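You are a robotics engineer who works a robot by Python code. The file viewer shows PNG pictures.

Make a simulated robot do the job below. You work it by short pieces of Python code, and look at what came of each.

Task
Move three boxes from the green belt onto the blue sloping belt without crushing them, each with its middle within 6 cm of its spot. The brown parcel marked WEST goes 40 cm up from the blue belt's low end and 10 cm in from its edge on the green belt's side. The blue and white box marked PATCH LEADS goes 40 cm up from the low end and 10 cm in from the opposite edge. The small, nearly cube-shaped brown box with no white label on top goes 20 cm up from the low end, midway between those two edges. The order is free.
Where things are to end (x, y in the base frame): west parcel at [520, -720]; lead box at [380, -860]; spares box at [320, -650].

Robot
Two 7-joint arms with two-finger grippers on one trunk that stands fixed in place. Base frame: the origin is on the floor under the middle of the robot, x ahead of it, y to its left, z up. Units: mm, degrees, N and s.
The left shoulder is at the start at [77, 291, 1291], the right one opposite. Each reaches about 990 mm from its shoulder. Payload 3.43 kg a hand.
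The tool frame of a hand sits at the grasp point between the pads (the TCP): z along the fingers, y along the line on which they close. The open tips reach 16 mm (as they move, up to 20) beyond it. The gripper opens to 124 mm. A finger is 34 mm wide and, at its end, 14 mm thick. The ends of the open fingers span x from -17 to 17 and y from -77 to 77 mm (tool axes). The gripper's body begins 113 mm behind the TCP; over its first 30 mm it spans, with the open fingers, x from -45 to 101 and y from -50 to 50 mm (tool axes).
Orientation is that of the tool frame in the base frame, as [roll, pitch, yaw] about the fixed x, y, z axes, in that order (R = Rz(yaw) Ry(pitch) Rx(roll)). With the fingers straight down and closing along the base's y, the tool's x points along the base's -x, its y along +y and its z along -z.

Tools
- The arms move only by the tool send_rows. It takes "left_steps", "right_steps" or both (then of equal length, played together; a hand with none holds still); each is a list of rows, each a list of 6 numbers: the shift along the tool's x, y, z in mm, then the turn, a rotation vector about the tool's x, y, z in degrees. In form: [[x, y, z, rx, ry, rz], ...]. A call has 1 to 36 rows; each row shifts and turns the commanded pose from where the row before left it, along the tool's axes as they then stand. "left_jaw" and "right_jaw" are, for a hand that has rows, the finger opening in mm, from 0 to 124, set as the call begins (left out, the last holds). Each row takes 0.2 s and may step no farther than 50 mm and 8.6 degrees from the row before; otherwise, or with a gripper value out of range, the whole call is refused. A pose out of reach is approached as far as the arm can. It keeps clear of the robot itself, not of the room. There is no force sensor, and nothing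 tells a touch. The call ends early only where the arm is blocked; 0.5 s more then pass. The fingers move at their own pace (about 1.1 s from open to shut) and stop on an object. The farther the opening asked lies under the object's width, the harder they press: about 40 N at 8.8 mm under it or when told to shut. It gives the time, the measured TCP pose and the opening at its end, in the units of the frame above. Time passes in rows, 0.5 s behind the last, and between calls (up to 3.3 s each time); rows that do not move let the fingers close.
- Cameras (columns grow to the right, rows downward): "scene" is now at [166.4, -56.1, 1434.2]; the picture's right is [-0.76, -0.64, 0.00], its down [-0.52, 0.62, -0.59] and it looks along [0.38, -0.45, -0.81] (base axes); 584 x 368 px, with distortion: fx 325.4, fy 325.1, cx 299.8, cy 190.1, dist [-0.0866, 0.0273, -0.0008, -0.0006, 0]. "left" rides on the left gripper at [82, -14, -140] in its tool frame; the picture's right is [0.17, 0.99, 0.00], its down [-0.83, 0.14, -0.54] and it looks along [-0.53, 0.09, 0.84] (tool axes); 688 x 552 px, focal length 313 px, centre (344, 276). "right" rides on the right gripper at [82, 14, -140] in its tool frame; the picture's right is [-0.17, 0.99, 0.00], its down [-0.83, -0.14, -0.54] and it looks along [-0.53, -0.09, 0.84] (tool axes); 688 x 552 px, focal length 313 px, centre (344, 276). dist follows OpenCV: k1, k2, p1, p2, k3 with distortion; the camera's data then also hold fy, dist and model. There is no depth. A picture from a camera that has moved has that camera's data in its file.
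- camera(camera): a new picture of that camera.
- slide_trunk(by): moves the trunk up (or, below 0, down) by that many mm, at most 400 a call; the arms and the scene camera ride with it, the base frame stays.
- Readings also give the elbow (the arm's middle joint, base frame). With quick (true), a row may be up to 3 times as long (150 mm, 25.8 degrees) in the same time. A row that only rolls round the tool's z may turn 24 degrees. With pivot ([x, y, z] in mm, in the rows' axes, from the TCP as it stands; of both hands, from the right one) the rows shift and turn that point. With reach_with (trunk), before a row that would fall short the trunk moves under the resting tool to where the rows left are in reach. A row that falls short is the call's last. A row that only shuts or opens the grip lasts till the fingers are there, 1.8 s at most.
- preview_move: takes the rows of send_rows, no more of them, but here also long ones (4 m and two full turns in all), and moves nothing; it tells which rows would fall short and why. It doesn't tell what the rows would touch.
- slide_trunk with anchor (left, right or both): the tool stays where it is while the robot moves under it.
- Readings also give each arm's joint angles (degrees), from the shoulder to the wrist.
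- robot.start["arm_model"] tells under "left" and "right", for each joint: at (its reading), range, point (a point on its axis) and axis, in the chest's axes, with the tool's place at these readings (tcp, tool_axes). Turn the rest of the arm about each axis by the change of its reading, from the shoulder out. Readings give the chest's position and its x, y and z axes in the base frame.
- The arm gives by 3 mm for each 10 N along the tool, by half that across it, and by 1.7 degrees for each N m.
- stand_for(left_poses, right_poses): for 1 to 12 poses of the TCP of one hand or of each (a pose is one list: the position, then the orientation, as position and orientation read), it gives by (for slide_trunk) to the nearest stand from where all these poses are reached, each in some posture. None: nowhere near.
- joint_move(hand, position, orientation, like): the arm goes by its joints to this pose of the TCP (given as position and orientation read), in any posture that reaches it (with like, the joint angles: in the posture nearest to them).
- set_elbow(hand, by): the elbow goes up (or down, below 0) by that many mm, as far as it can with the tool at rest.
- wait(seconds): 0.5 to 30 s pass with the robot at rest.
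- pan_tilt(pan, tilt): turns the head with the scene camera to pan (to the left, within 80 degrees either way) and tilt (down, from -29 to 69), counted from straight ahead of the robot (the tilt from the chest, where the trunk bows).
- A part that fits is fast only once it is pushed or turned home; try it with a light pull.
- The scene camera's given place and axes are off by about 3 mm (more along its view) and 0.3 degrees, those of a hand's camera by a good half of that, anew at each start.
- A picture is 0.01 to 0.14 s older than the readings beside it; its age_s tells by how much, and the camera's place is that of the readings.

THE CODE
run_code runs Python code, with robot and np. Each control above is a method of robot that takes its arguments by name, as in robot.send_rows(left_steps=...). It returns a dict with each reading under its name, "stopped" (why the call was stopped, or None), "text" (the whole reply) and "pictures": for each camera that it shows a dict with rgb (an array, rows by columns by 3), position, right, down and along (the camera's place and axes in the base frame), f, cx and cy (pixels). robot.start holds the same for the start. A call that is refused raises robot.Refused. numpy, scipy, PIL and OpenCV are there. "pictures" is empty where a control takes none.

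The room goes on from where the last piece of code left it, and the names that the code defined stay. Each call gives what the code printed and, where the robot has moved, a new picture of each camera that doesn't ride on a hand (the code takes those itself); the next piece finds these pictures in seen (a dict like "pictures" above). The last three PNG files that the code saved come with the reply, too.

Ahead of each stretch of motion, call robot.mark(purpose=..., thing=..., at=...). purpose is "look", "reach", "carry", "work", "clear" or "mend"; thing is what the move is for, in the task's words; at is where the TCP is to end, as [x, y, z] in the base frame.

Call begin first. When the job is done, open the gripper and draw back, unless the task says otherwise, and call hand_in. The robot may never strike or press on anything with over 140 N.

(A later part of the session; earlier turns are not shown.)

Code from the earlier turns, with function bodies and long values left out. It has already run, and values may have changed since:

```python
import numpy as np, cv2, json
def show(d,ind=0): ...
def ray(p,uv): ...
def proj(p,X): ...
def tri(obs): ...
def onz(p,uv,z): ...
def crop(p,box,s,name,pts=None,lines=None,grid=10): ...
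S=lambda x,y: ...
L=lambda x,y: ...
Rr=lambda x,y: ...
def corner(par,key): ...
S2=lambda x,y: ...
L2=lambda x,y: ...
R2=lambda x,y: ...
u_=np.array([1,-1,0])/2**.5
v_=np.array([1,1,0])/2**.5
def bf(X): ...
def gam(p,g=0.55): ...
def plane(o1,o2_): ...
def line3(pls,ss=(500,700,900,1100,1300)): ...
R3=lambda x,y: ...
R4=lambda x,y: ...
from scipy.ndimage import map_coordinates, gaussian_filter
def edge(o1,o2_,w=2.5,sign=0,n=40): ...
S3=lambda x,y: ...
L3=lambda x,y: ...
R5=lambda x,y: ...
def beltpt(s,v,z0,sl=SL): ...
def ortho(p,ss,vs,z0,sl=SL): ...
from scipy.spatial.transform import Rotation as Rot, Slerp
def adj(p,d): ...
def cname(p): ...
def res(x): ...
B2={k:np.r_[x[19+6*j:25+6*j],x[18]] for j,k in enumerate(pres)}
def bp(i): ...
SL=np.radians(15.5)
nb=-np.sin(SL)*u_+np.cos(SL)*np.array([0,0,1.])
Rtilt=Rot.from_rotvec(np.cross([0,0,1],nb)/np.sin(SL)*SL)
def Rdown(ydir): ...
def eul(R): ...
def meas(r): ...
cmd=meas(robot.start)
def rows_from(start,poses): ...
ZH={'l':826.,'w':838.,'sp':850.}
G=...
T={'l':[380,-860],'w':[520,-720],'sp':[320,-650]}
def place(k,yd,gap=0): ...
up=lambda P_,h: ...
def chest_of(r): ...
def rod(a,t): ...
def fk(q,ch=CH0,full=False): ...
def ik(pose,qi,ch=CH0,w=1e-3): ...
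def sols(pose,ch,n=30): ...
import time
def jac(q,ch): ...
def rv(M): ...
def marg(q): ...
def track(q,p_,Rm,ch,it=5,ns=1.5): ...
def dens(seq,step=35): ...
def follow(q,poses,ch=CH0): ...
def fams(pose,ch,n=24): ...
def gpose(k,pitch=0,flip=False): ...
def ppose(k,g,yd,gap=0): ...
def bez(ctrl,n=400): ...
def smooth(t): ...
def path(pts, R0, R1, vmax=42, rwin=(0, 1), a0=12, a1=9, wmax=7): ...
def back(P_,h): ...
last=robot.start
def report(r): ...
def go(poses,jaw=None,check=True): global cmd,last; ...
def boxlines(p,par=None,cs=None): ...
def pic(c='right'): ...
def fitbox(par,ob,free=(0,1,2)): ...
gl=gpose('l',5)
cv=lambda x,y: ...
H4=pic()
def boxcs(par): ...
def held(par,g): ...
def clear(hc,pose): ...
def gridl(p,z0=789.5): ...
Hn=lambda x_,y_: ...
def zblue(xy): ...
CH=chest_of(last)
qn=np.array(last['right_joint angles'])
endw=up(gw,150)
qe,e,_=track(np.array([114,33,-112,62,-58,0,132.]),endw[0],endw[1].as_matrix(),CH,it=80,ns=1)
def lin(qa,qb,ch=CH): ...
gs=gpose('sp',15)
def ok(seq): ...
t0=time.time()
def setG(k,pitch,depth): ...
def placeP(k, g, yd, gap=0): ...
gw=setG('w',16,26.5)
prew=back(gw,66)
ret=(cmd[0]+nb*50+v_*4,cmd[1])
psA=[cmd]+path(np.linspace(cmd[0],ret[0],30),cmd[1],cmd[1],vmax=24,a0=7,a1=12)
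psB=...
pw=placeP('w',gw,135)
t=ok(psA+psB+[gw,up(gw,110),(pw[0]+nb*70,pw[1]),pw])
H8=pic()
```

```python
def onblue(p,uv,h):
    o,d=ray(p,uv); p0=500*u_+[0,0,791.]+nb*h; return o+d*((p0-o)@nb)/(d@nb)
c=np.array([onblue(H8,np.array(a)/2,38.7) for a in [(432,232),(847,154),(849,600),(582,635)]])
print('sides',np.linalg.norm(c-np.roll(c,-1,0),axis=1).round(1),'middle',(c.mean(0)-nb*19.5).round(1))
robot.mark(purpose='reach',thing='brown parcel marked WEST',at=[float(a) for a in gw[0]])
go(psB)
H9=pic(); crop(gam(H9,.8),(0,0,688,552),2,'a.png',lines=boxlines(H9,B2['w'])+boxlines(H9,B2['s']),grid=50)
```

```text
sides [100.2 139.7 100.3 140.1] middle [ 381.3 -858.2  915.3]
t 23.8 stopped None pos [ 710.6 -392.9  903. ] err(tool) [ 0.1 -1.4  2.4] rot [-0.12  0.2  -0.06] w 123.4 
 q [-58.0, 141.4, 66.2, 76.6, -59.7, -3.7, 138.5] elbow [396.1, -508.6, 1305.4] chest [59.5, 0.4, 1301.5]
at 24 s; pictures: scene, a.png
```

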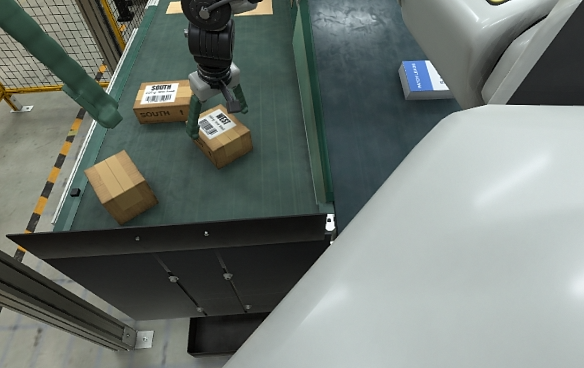

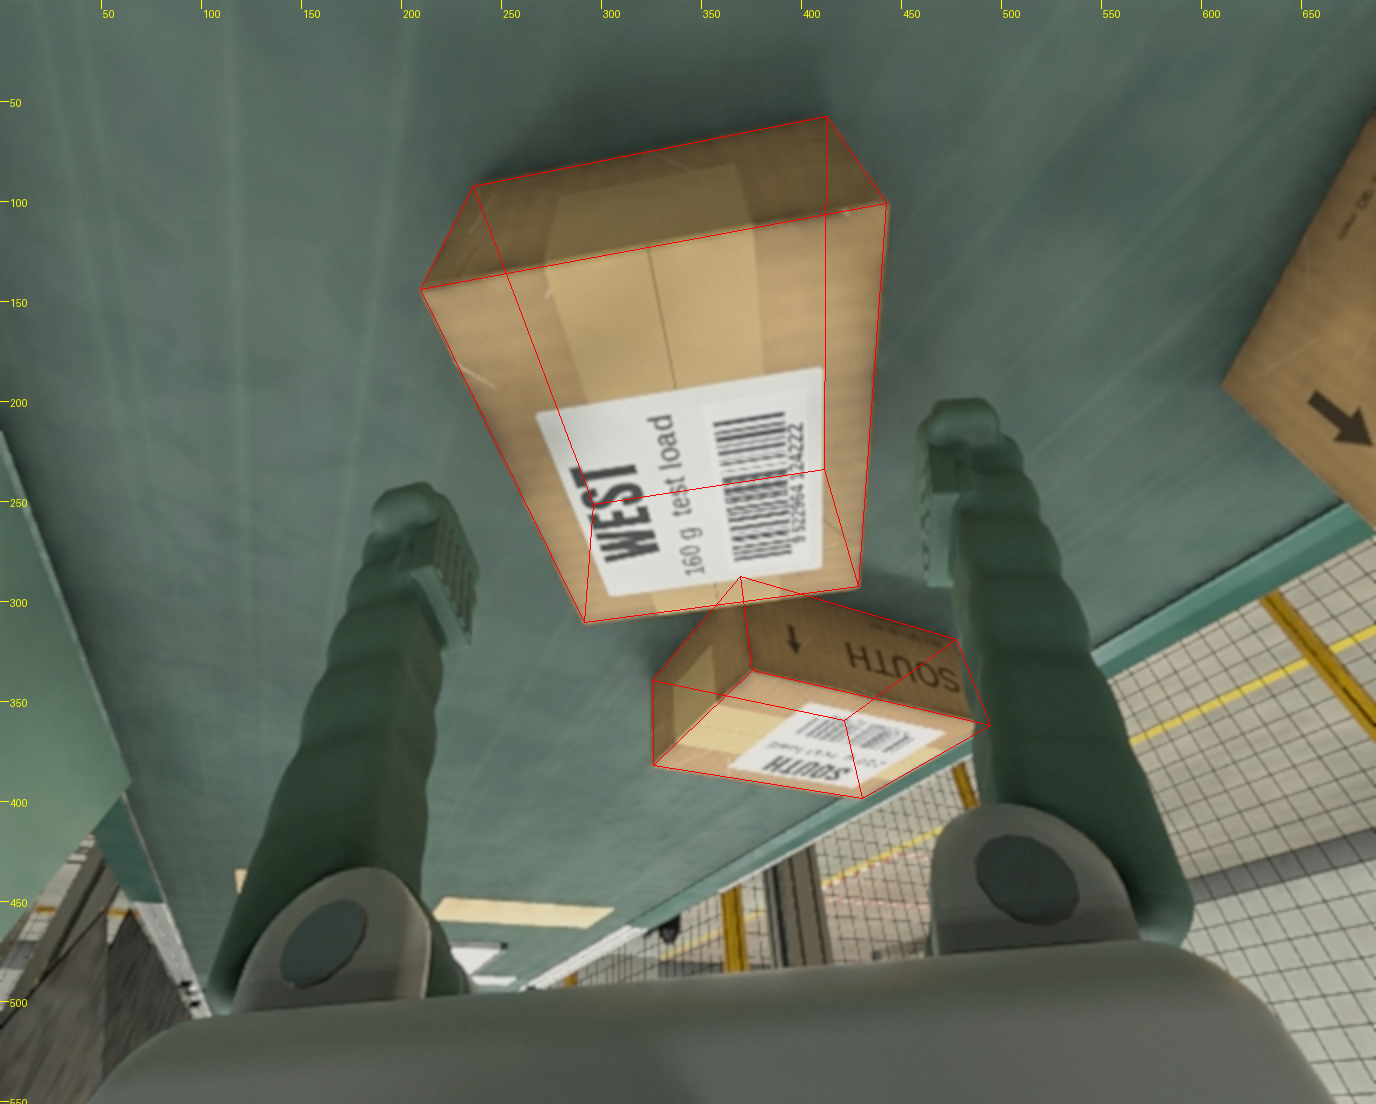

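```python
H9b=pic()
Hq=lambda x_,y_:(H9b,np.array([x_/2,y_/2]))
def edgepts(p,a,b,w=3,n=25,ch=None):
    g=p['rgb'].astype(float); g=g[...,0]-g[...,1]*.9 if ch is None else ch(g)
    a=np.array(a,float)/2;b=np.array(b,float)/2;t=(b-a)/np.linalg.norm(b-a); nn=np.array([-t[1],t[0]]); ds=np.arange(-w,w+.01,.05); out=[]
    for s in np.linspace(.08,.92,n):
        c=a+(b-a)*s
        pr=np.mean([map_coordinates(g,((c+k*t+ds[:,None]*nn)-.5)[:,::-1].T,order=3,mode='nearest') for k in range(-3,4)],0)
        out.append(c+ds[np.argmax(np.abs(np.gradient(pr)))]*nn)
    return np.array(out)
pm,Rm_=meas(last)
# camera in the tool frame, from this picture's own data
print(Rm_.inv().apply(np.array(H9b['position'])-pm).round(1),[Rm_.inv().apply(H9b[k]).round(4) for k in ('right','down','along')])
def sides(Hh,segs,ztop,pose):
    res_=[]
    for a,b in segs:
        E=edgepts(Hh,a,b,ch=lambda g:g[...,0]); Xs=np.array([onz(Hh,e,ztop) for e in E]); tl=pose[1].inv().apply(Xs-pose[0])
        k=np.polyfit(tl[:,0],tl[:,1],1); print('y',tl[:,1].mean().round(2),'angle',np.degrees(k[0]).round(2),'rms',(tl[:,1]-np.polyval(k,tl[:,0])).std().round(2)); res_.append(tl[:,1].mean())
    print('mid',np.mean(res_).round(2),'width',np.ptp(res_).round(2)); return np.mean(res_)
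sides(H9b,[((421,290),(585,623)),((888,204),(859,588))],868.4,(pm,Rm_))
# the same for the leads box while it was clamped
p4,R4_=np.array([523.6,-386.6,824.9]),gl[1]*Rot.from_rotvec(np.radians([-.21,-.2,-.1]))
print(R4_.inv().apply(np.array(H4['position'])-p4).round(1))
sides(H4,[((356,314),(566,759)),((907,216),(882,723))],838.2,(p4,R4_))
crop(gam(H9b,.8),(170,40,520,340),4,'a.png',grid=20)
```

```text
[  80.6   14.  -140. ] [array([-1.646e-01,  9.864e-01,  3.000e-04]), array([-0.8311, -0.1386, -0.5385]), array([-0.5311, -0.0889,  0.8427])]
y -52.87 angle 0.16 rms 0.27
y 55.85 angle 0.46 rms 0.18
mid 1.49 width 108.72
[  82.4   13.3 -139.6]
y -51.48 angle 0.56 rms 0.06
y 47.74 angle 0.94 rms 0.13
mid -1.87 width 99.23
at 24 s; pictures: a.png
```

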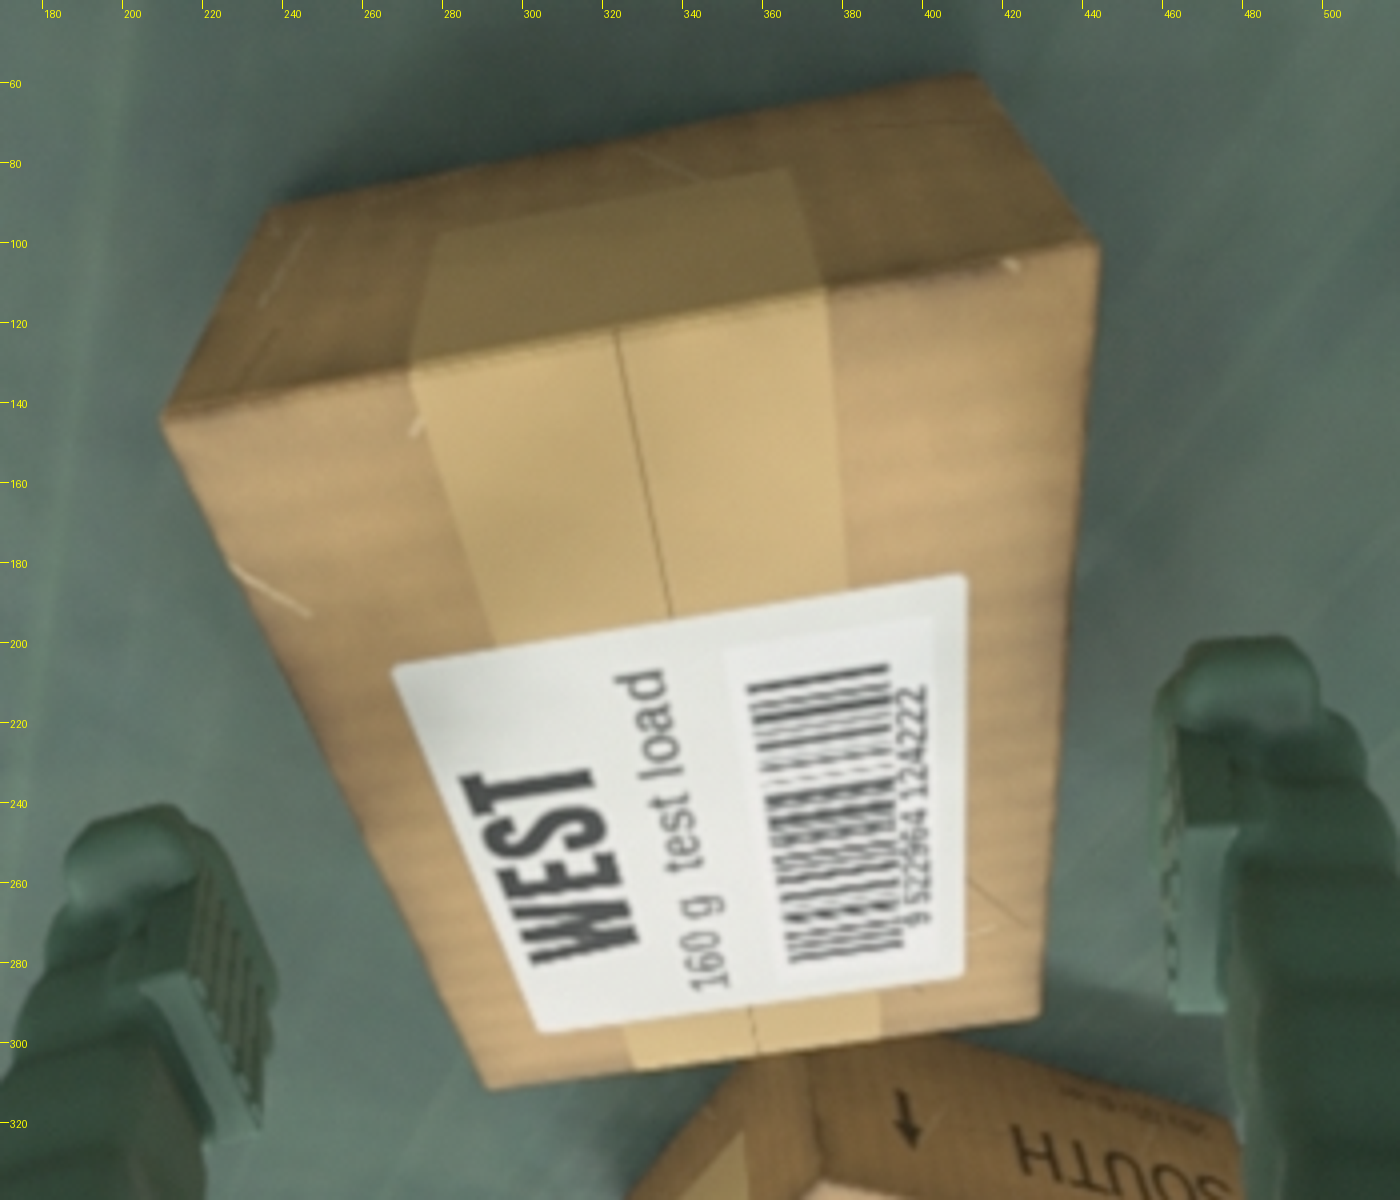

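```python
gw2=(prew[0]+gw[1].apply([0,2.6,61.8]),gw[1]*Rot.from_euler('z',-.3,degrees=True))
mid=prew[0]+gw[1].apply([0,2.6,25])
pts=np.vstack([bez([prew[0],prew[0]+gw[1].apply([0,2.6,10]),mid]),np.linspace(mid,gw2[0],40)[1:]])
robot.mark(purpose='reach',thing='brown parcel marked WEST',at=[float(a) for a in gw2[0]])
go(path(pts,cmd[1],gw2[1],vmax=15,a0=7,a1=2.2,rwin=(0,.5)))
H10=pic(); crop(gam(H10,.8),(130,80,560,440),3,'a.png',grid=20,lines=boxlines(H10,B2['w']))
```

```text
t 26.1 stopped None pos [ 724.6 -392.2  849.1] err(tool) [ 1.8 -1.  -3.8] rot [-0.02  0.2   0.24] w 124.3 
 q [-63.5, 145.5, 64.2, 68.0, -53.8, -2.5, 135.7] elbow [409.4, -483.9, 1273.2] chest [58.2, 0.5, 1302.1]
at 26 s; pictures: scene, a.png
```

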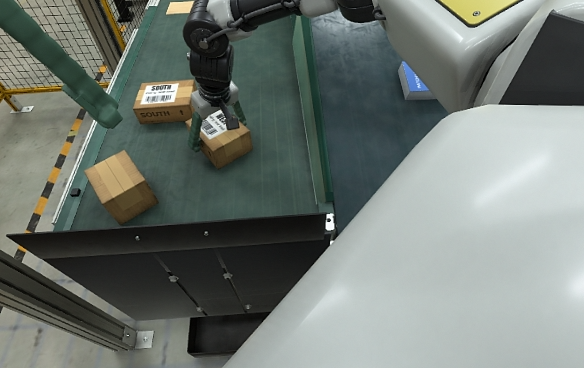

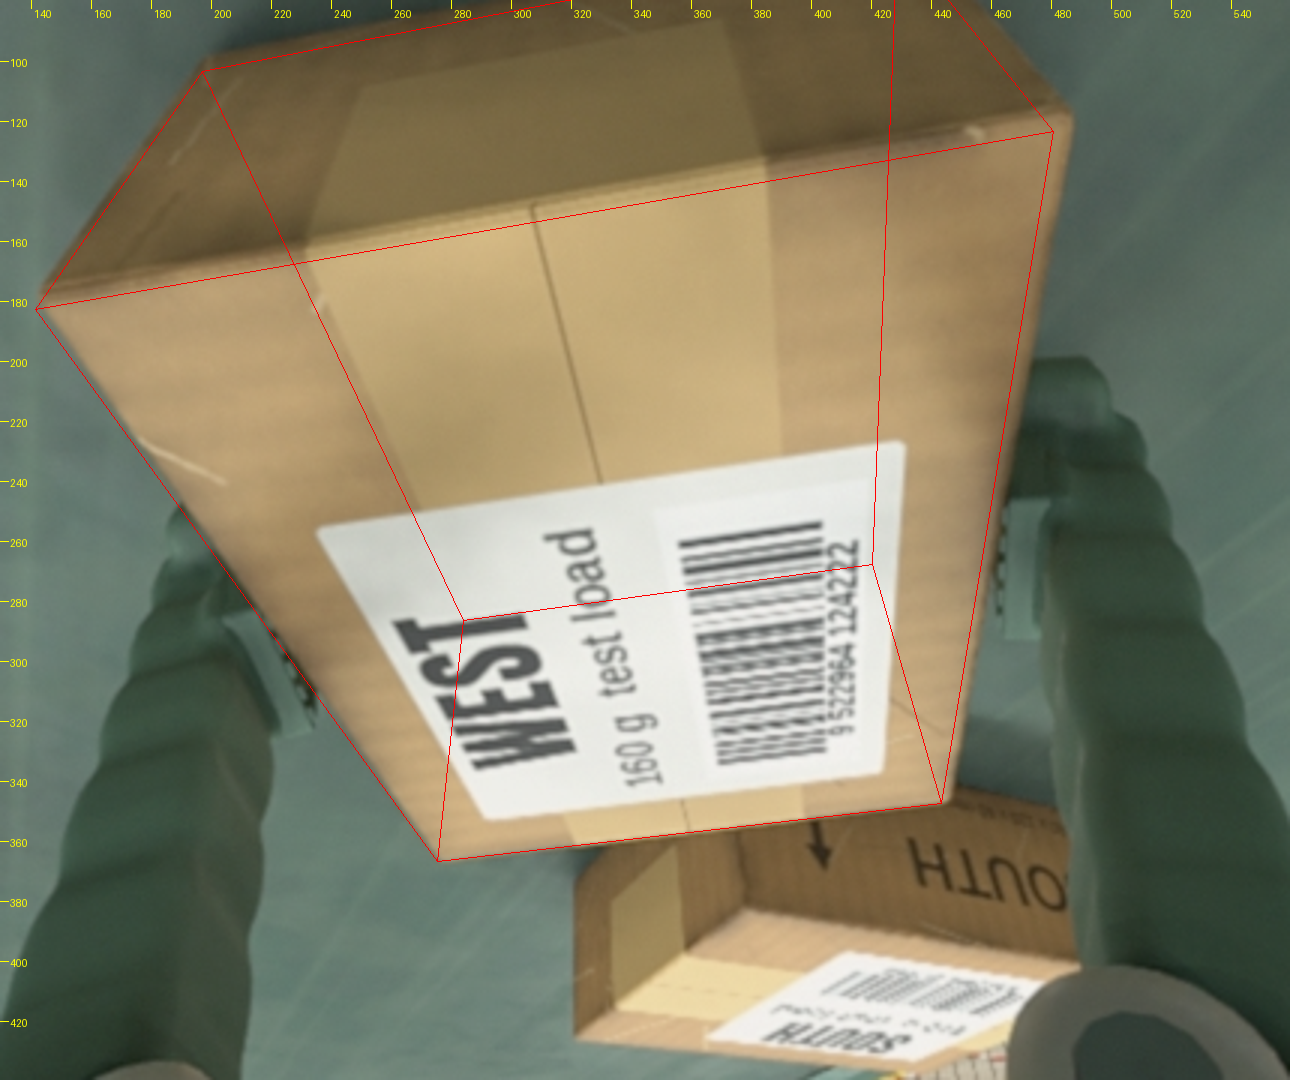

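```python
H10b=pic(); 
print(np.array(H10b['position'])-np.array(H10['position']))
pm,Rm_=meas(last)
print(Rm_.inv().apply(np.array(H10b['position'])-pm).round(1))
f3=lambda x_,y_:(2*(130+x_/3),2*(80+y_/3))
sides(H10b,[(f3(38,305),f3(440,860)),(f3(1074,112),f3(950,800))],868.4,(pm,Rm_))
crop(gam(H10b,.7),(170,220,270,345),10,'a.png',grid=20)
crop(gam(H10b,.7),(420,190,520,315),10,'b.png',grid=20)
crop(gam(pic('scene'),.7),(170,60,280,180),9,'c.png',grid=20)
```

```text
[0. 0. 0.]
[  81.1   14.4 -140.4]
y -54.82 angle 0.07 rms 0.16
y 54.2 angle 0.36 rms 0.2
mid -0.31 width 109.02
at 26 s; pictures: a.png, b.png, c.png
```

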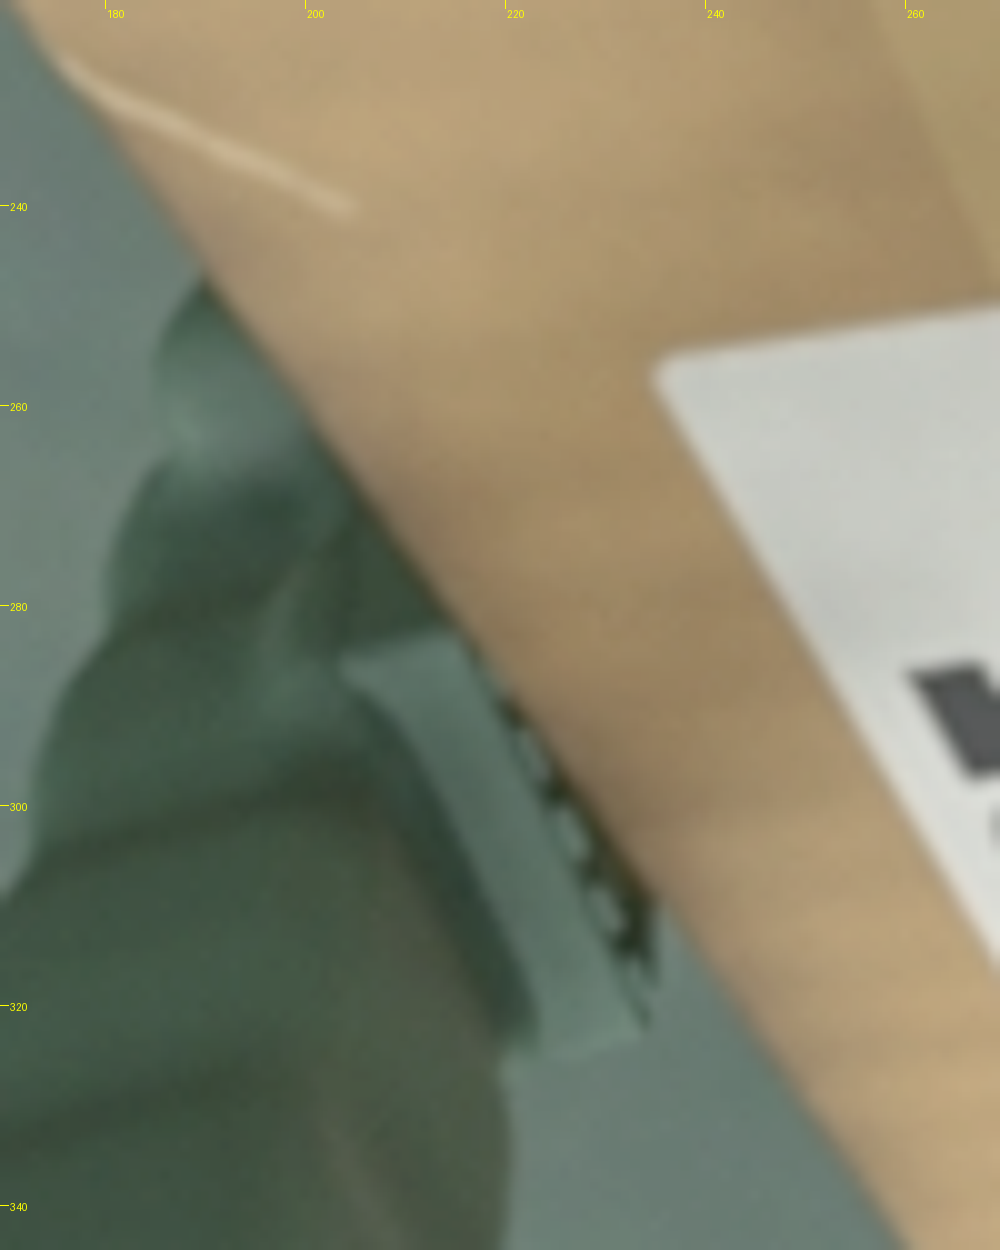

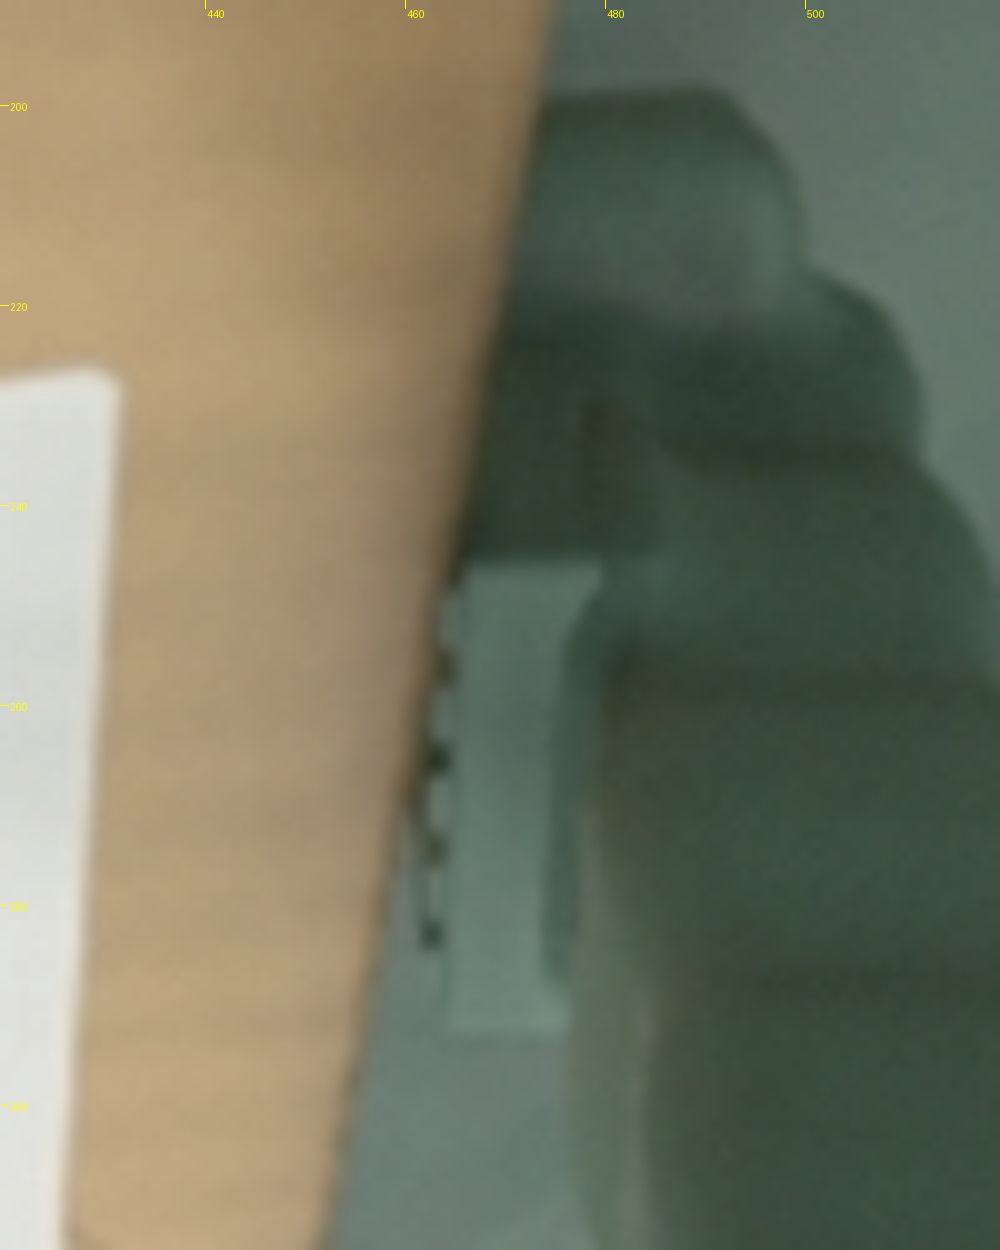

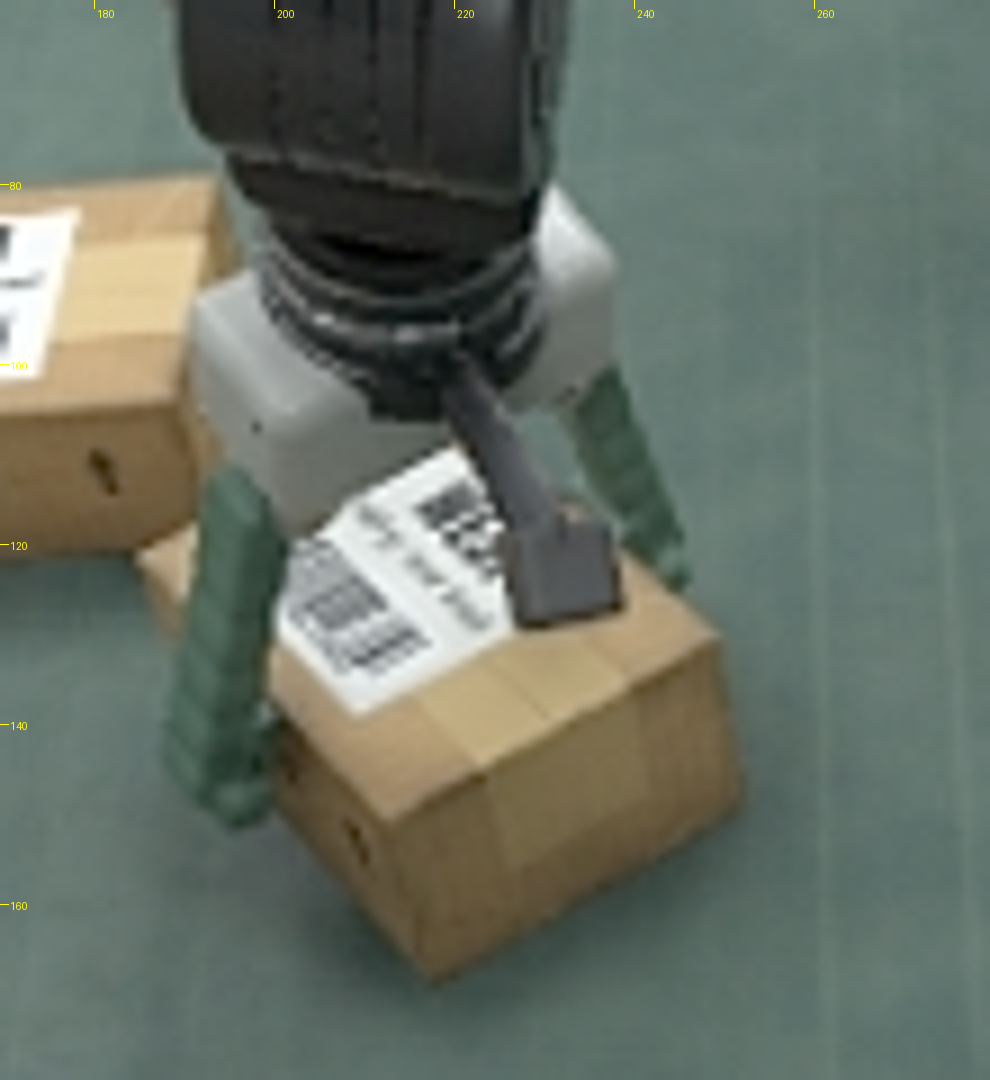

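```python
CH=chest_of(last); qn=np.array(last['right_joint angles'])
t=np.radians(B2['w'][2]); hd=np.array([np.cos(t),np.sin(t),0])
off=fk(qn,CH)[0]-pm
for dz,dx in ((-5,2),(0,0),(8,0),(8,5),(8,10)):
    p_=pm+[0,0,dz]+hd*dx+off
    q,e,_=track(qn,p_,Rm_.as_matrix(),CH,it=60,ns=.3); print(dz,dx,q.round(1),round(e,2))
# keep the commanded sideways place; new height and lengthwise place
tp=cmd[0].copy(); tp+=hd*((pm+hd*5-tp)@hd); tp[2]=858.5
gw3=(tp,cmd[1]); print(cmd[0].round(1),tp.round(1))
robot.mark(purpose='mend',thing='brown parcel marked WEST',at=[float(a) for a in tp])
go(path(bez([cmd[0],cmd[0]+[0,0,9],tp]),cmd[1],cmd[1],vmax=8,a0=5,a1=4))
H11=pic(); crop(gam(H11,.8),(130,80,560,440),3,'a.png',grid=20,lines=boxlines(H11,B2['w']))
```

```text
-5 2 [-6.180e+01  1.470e+02  5.890e+01  6.760e+01 -5.060e+01  1.000e-01
  1.381e+02] 0.0
0 0 [-60.3 147.   56.8  69.  -49.9   0.8 139.5] 0.0
8 0 [-59.2 146.8  56.5  69.7 -50.3   1.1 140. ] 0.0
8 5 [-60.4 147.   58.6  67.8 -51.4   0.9 138.3] 0.0
8 10 [-6.210e+01  1.470e+02  6.210e+01  6.570e+01 -5.340e+01  1.000e-01
  1.358e+02] 0.0
[ 727.5 -391.7  845.9] [ 729.7 -392.1  858.5]
t 27.0 stopped None pos [ 728.7 -392.6  856.1] err(tool) [ 1.5 -0.7  2.1] rot [-0.14  0.1   0.15] w 124.3 
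 q [-62.7, 145.5, 64.1, 68.1, -54.3, -2.1, 135.7] elbow [410.2, -483.4, 1276.3] chest [59.4, -1.3, 1301.7]
at 27 s; pictures: scene, a.png
```

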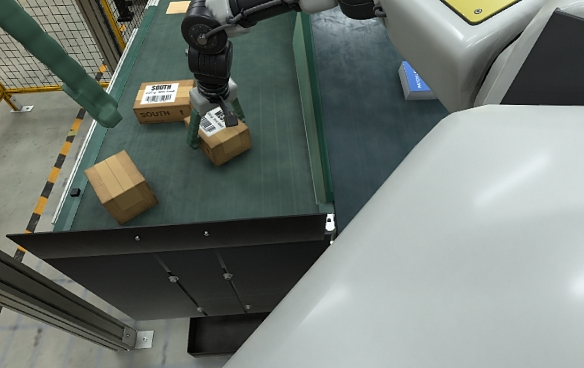

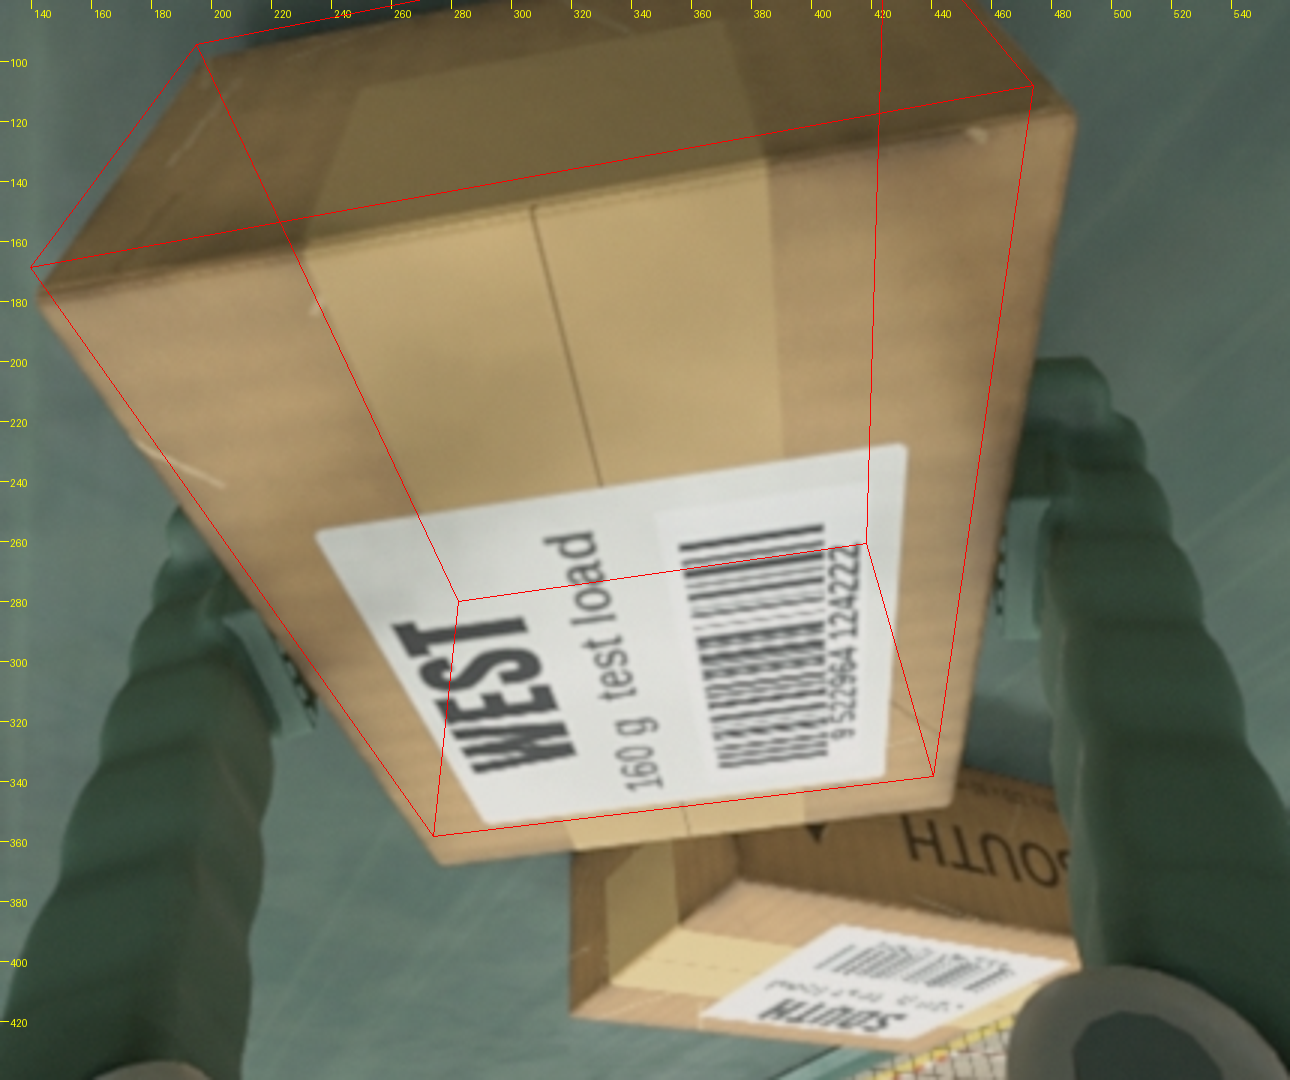

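```python
g_eff=(np.array([724.6+.9,-392.2+.4,849.6+1.8]),cmd[1])   # commanded pose at which the held box would stand on the green belt
hw=held(B2['w'],g_eff)
pw=placeP('w',g_eff,135); prew2=(pw[0]+nb*22,pw[1])
ps=path(bez([cmd[0],cmd[0]+[-12,-6,150],prew2[0]+nb*120+[55,75,0],prew2[0]]),cmd[1],pw[1],vmax=38,rwin=(.1,.85),a0=7,a1=6)
print(len(ps),[round(clear(hw,p)) for p in ps])
def roll_about(P_,pt,deg):
    Rn=P_[1]*Rot.from_euler('x',deg,degrees=True); c=P_[0]+P_[1].apply(pt); return (c-Rn.apply(pt),Rn)
for sg in (1,-1):
    e_=roll_about(pw,[12,55*sg,-22],-6*sg); print(sg,pw[1].apply([0,sg,0]).round(2),'other pad rises',((e_[0]+e_[1].apply([12,-55*sg,-22])-pw[0]-pw[1].apply([12,-55*sg,-22]))@nb).round(1),ok(ps+[pw,e_,(e_[0]+nb*60,e_[1])]))
robot.mark(purpose='carry',thing='brown parcel marked WEST',at=[float(a) for a in pw[0]])
go(ps,jaw=121.5)
H12=pic(); crop(gam(H12,.8),(130,80,560,440),3,'a.png',grid=20)
p_m=meas(last)[0]; print('height of TCP over belt',(p_m[2]-zblue(p_m))*np.cos(SL))
```

```text
20 [11, 22, 38, 59, 83, 106, 125, 138, 147, 78, 81, 83, 81, 75, 64, 51, 45, 35, 27, 24]
1 [-0.68  0.68 -0.27] other pad rises -11.1 every row is in reach
-1 [ 0.68 -0.68  0.27] other pad rises -11.1 every row is in reach
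t 31.3 stopped None pos [ 511.3 -710.1  965.7] err(tool) [1.8 1.2 1.8] rot [-0.3  -0.    0.28] w 124.3 
 q [-27.9, 91.3, 50.7, 88.0, -63.0, 2.1, 42.4] elbow [116.1, -673.8, 1291.6] chest [60.8, -1.0, 1298.6]
height of TCP over belt 71.16227285936553
at 31 s; pictures: scene, a.png
```

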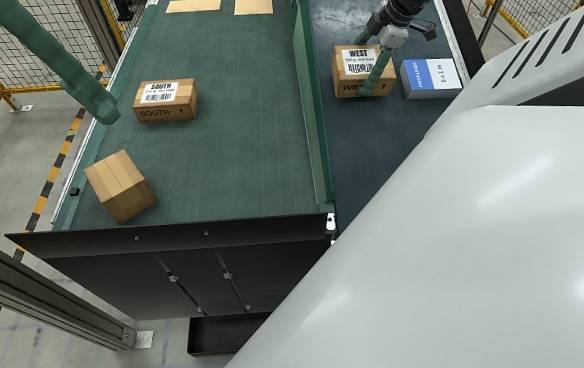

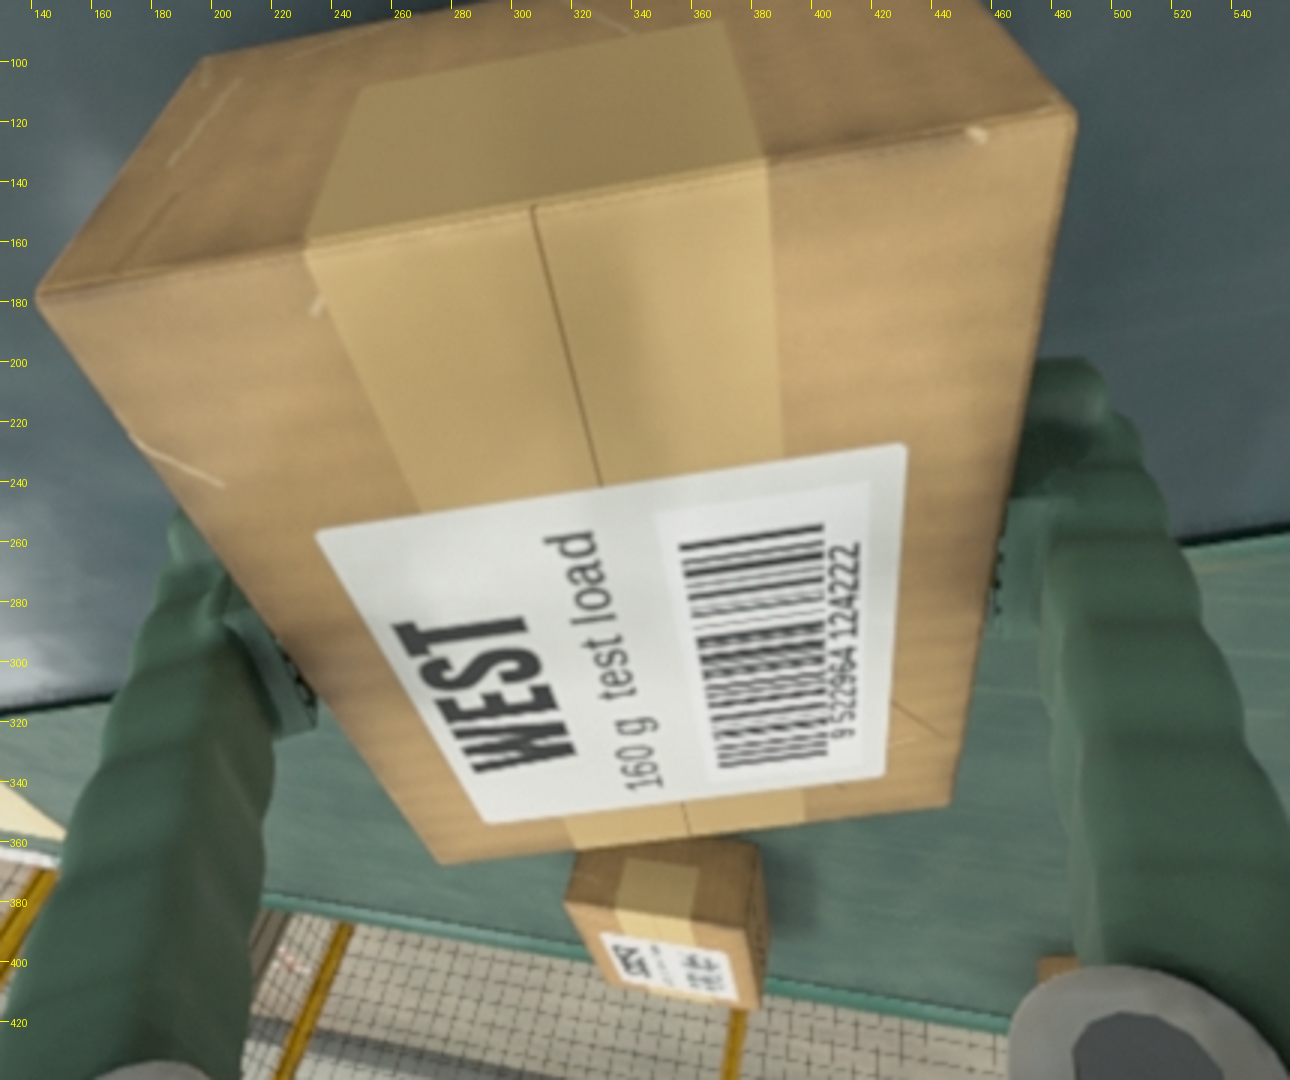

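```python
tgt=(cmd[0]-nb*25.3,cmd[1])
robot.mark(purpose='carry',thing='brown parcel marked WEST',at=[float(a) for a in tgt[0]])
go(path(np.linspace(cmd[0],tgt[0],30),cmd[1],cmd[1],vmax=9,a0=5,a1=2))
p_m=meas(last)[0]; print('height of TCP over belt',(p_m[2]-zblue(p_m))*np.cos(SL))
H13=pic(); crop(gam(H13,.8),(130,60,560,440),3,'a.png',grid=20)
```

```text
t 32.7 stopped None pos [ 517.1 -712.8  945.8] err(tool) [-1.5  0.8 -1.9] rot [ 0.18 -0.03  0.19] w 124.3 
 q [-30.2, 92.6, 48.0, 86.5, -57.8, 3.0, 42.4] elbow [125.9, -673.8, 1293.4] chest [59.2, 1.5, 1297.8]
height of TCP over belt 50.37981526320901
at 33 s; pictures: scene, a.png
```

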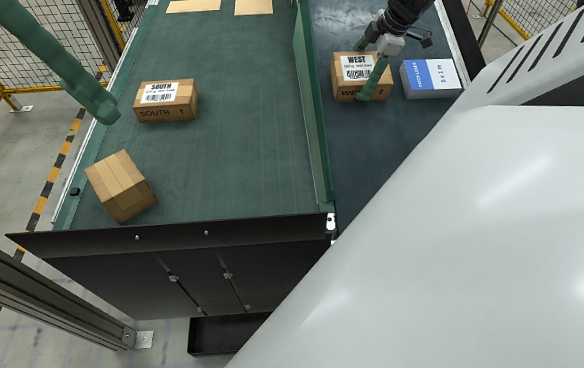

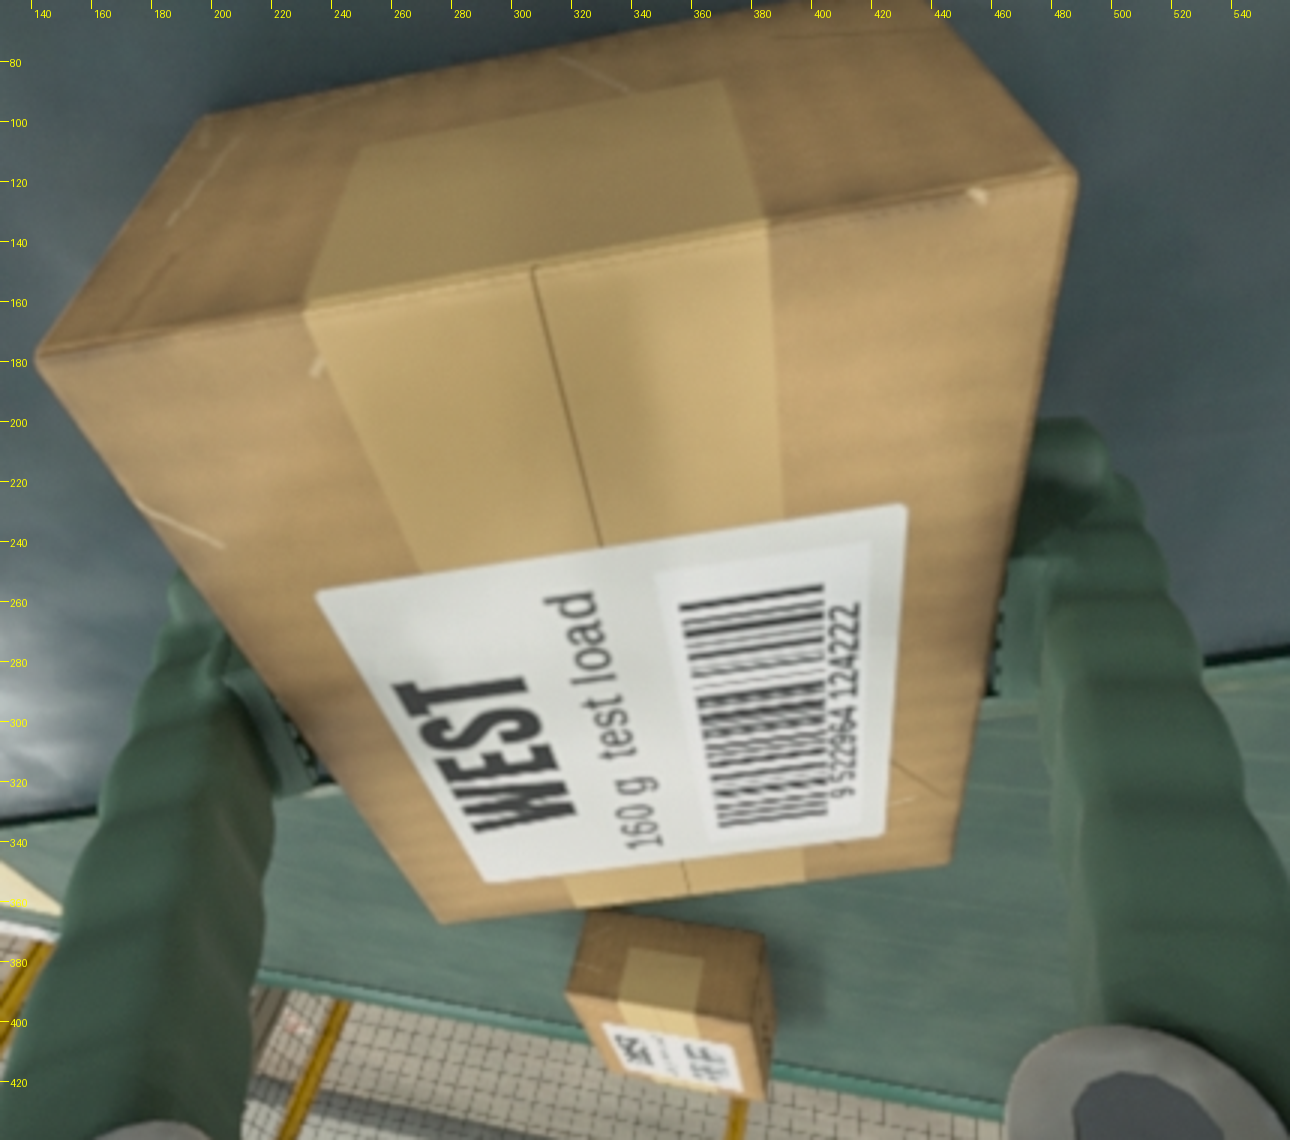

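```python
def roll_box(P_,pt,deg):
    ax=-v_ if P_[1].apply([1,0,0])@v_<0 else v_
    D=Rot.from_rotvec(ax*np.radians(deg)); c=P_[0]+P_[1].apply(pt); return (c+D.apply(P_[0]-c),D*P_[1])
P0=cmd
ps=[roll_box(P0,[12,39,-22],a) for a in (0.6,1.8,3.3,4.8,6.1,7)]
e_=ps[-1]
for sg in (1,-1): print(sg,((e_[0]+e_[1].apply([12,55*sg,-22])-P0[0]-P0[1].apply([12,55*sg,-22]))@nb).round(1))
robot.mark(purpose='mend',thing='brown parcel marked WEST',at=[float(a) for a in e_[0]])
go(ps,jaw=124)
H14=pic(); crop(gam(H14,.8),(100,40,560,440),3,'a.png',grid=20)
crop(gam(pic('scene'),.7),(310,10,430,120),9,'b.png',grid=20)
```

```text
1 -1.9
-1 11.5
t 34.3 stopped None pos [ 516.4 -714.3  948.7] err(tool) [ 0.6  1.3 -0.4] rot [-0.65 -0.    0.16] w 124.3 
 q [-29.5, 88.1, 48.8, 92.7, -55.1, -5.1, 41.1] elbow [101.1, -676.9, 1282.1] chest [59.4, 0.4, 1300.3]
at 34 s; pictures: scene, a.png, b.png
```

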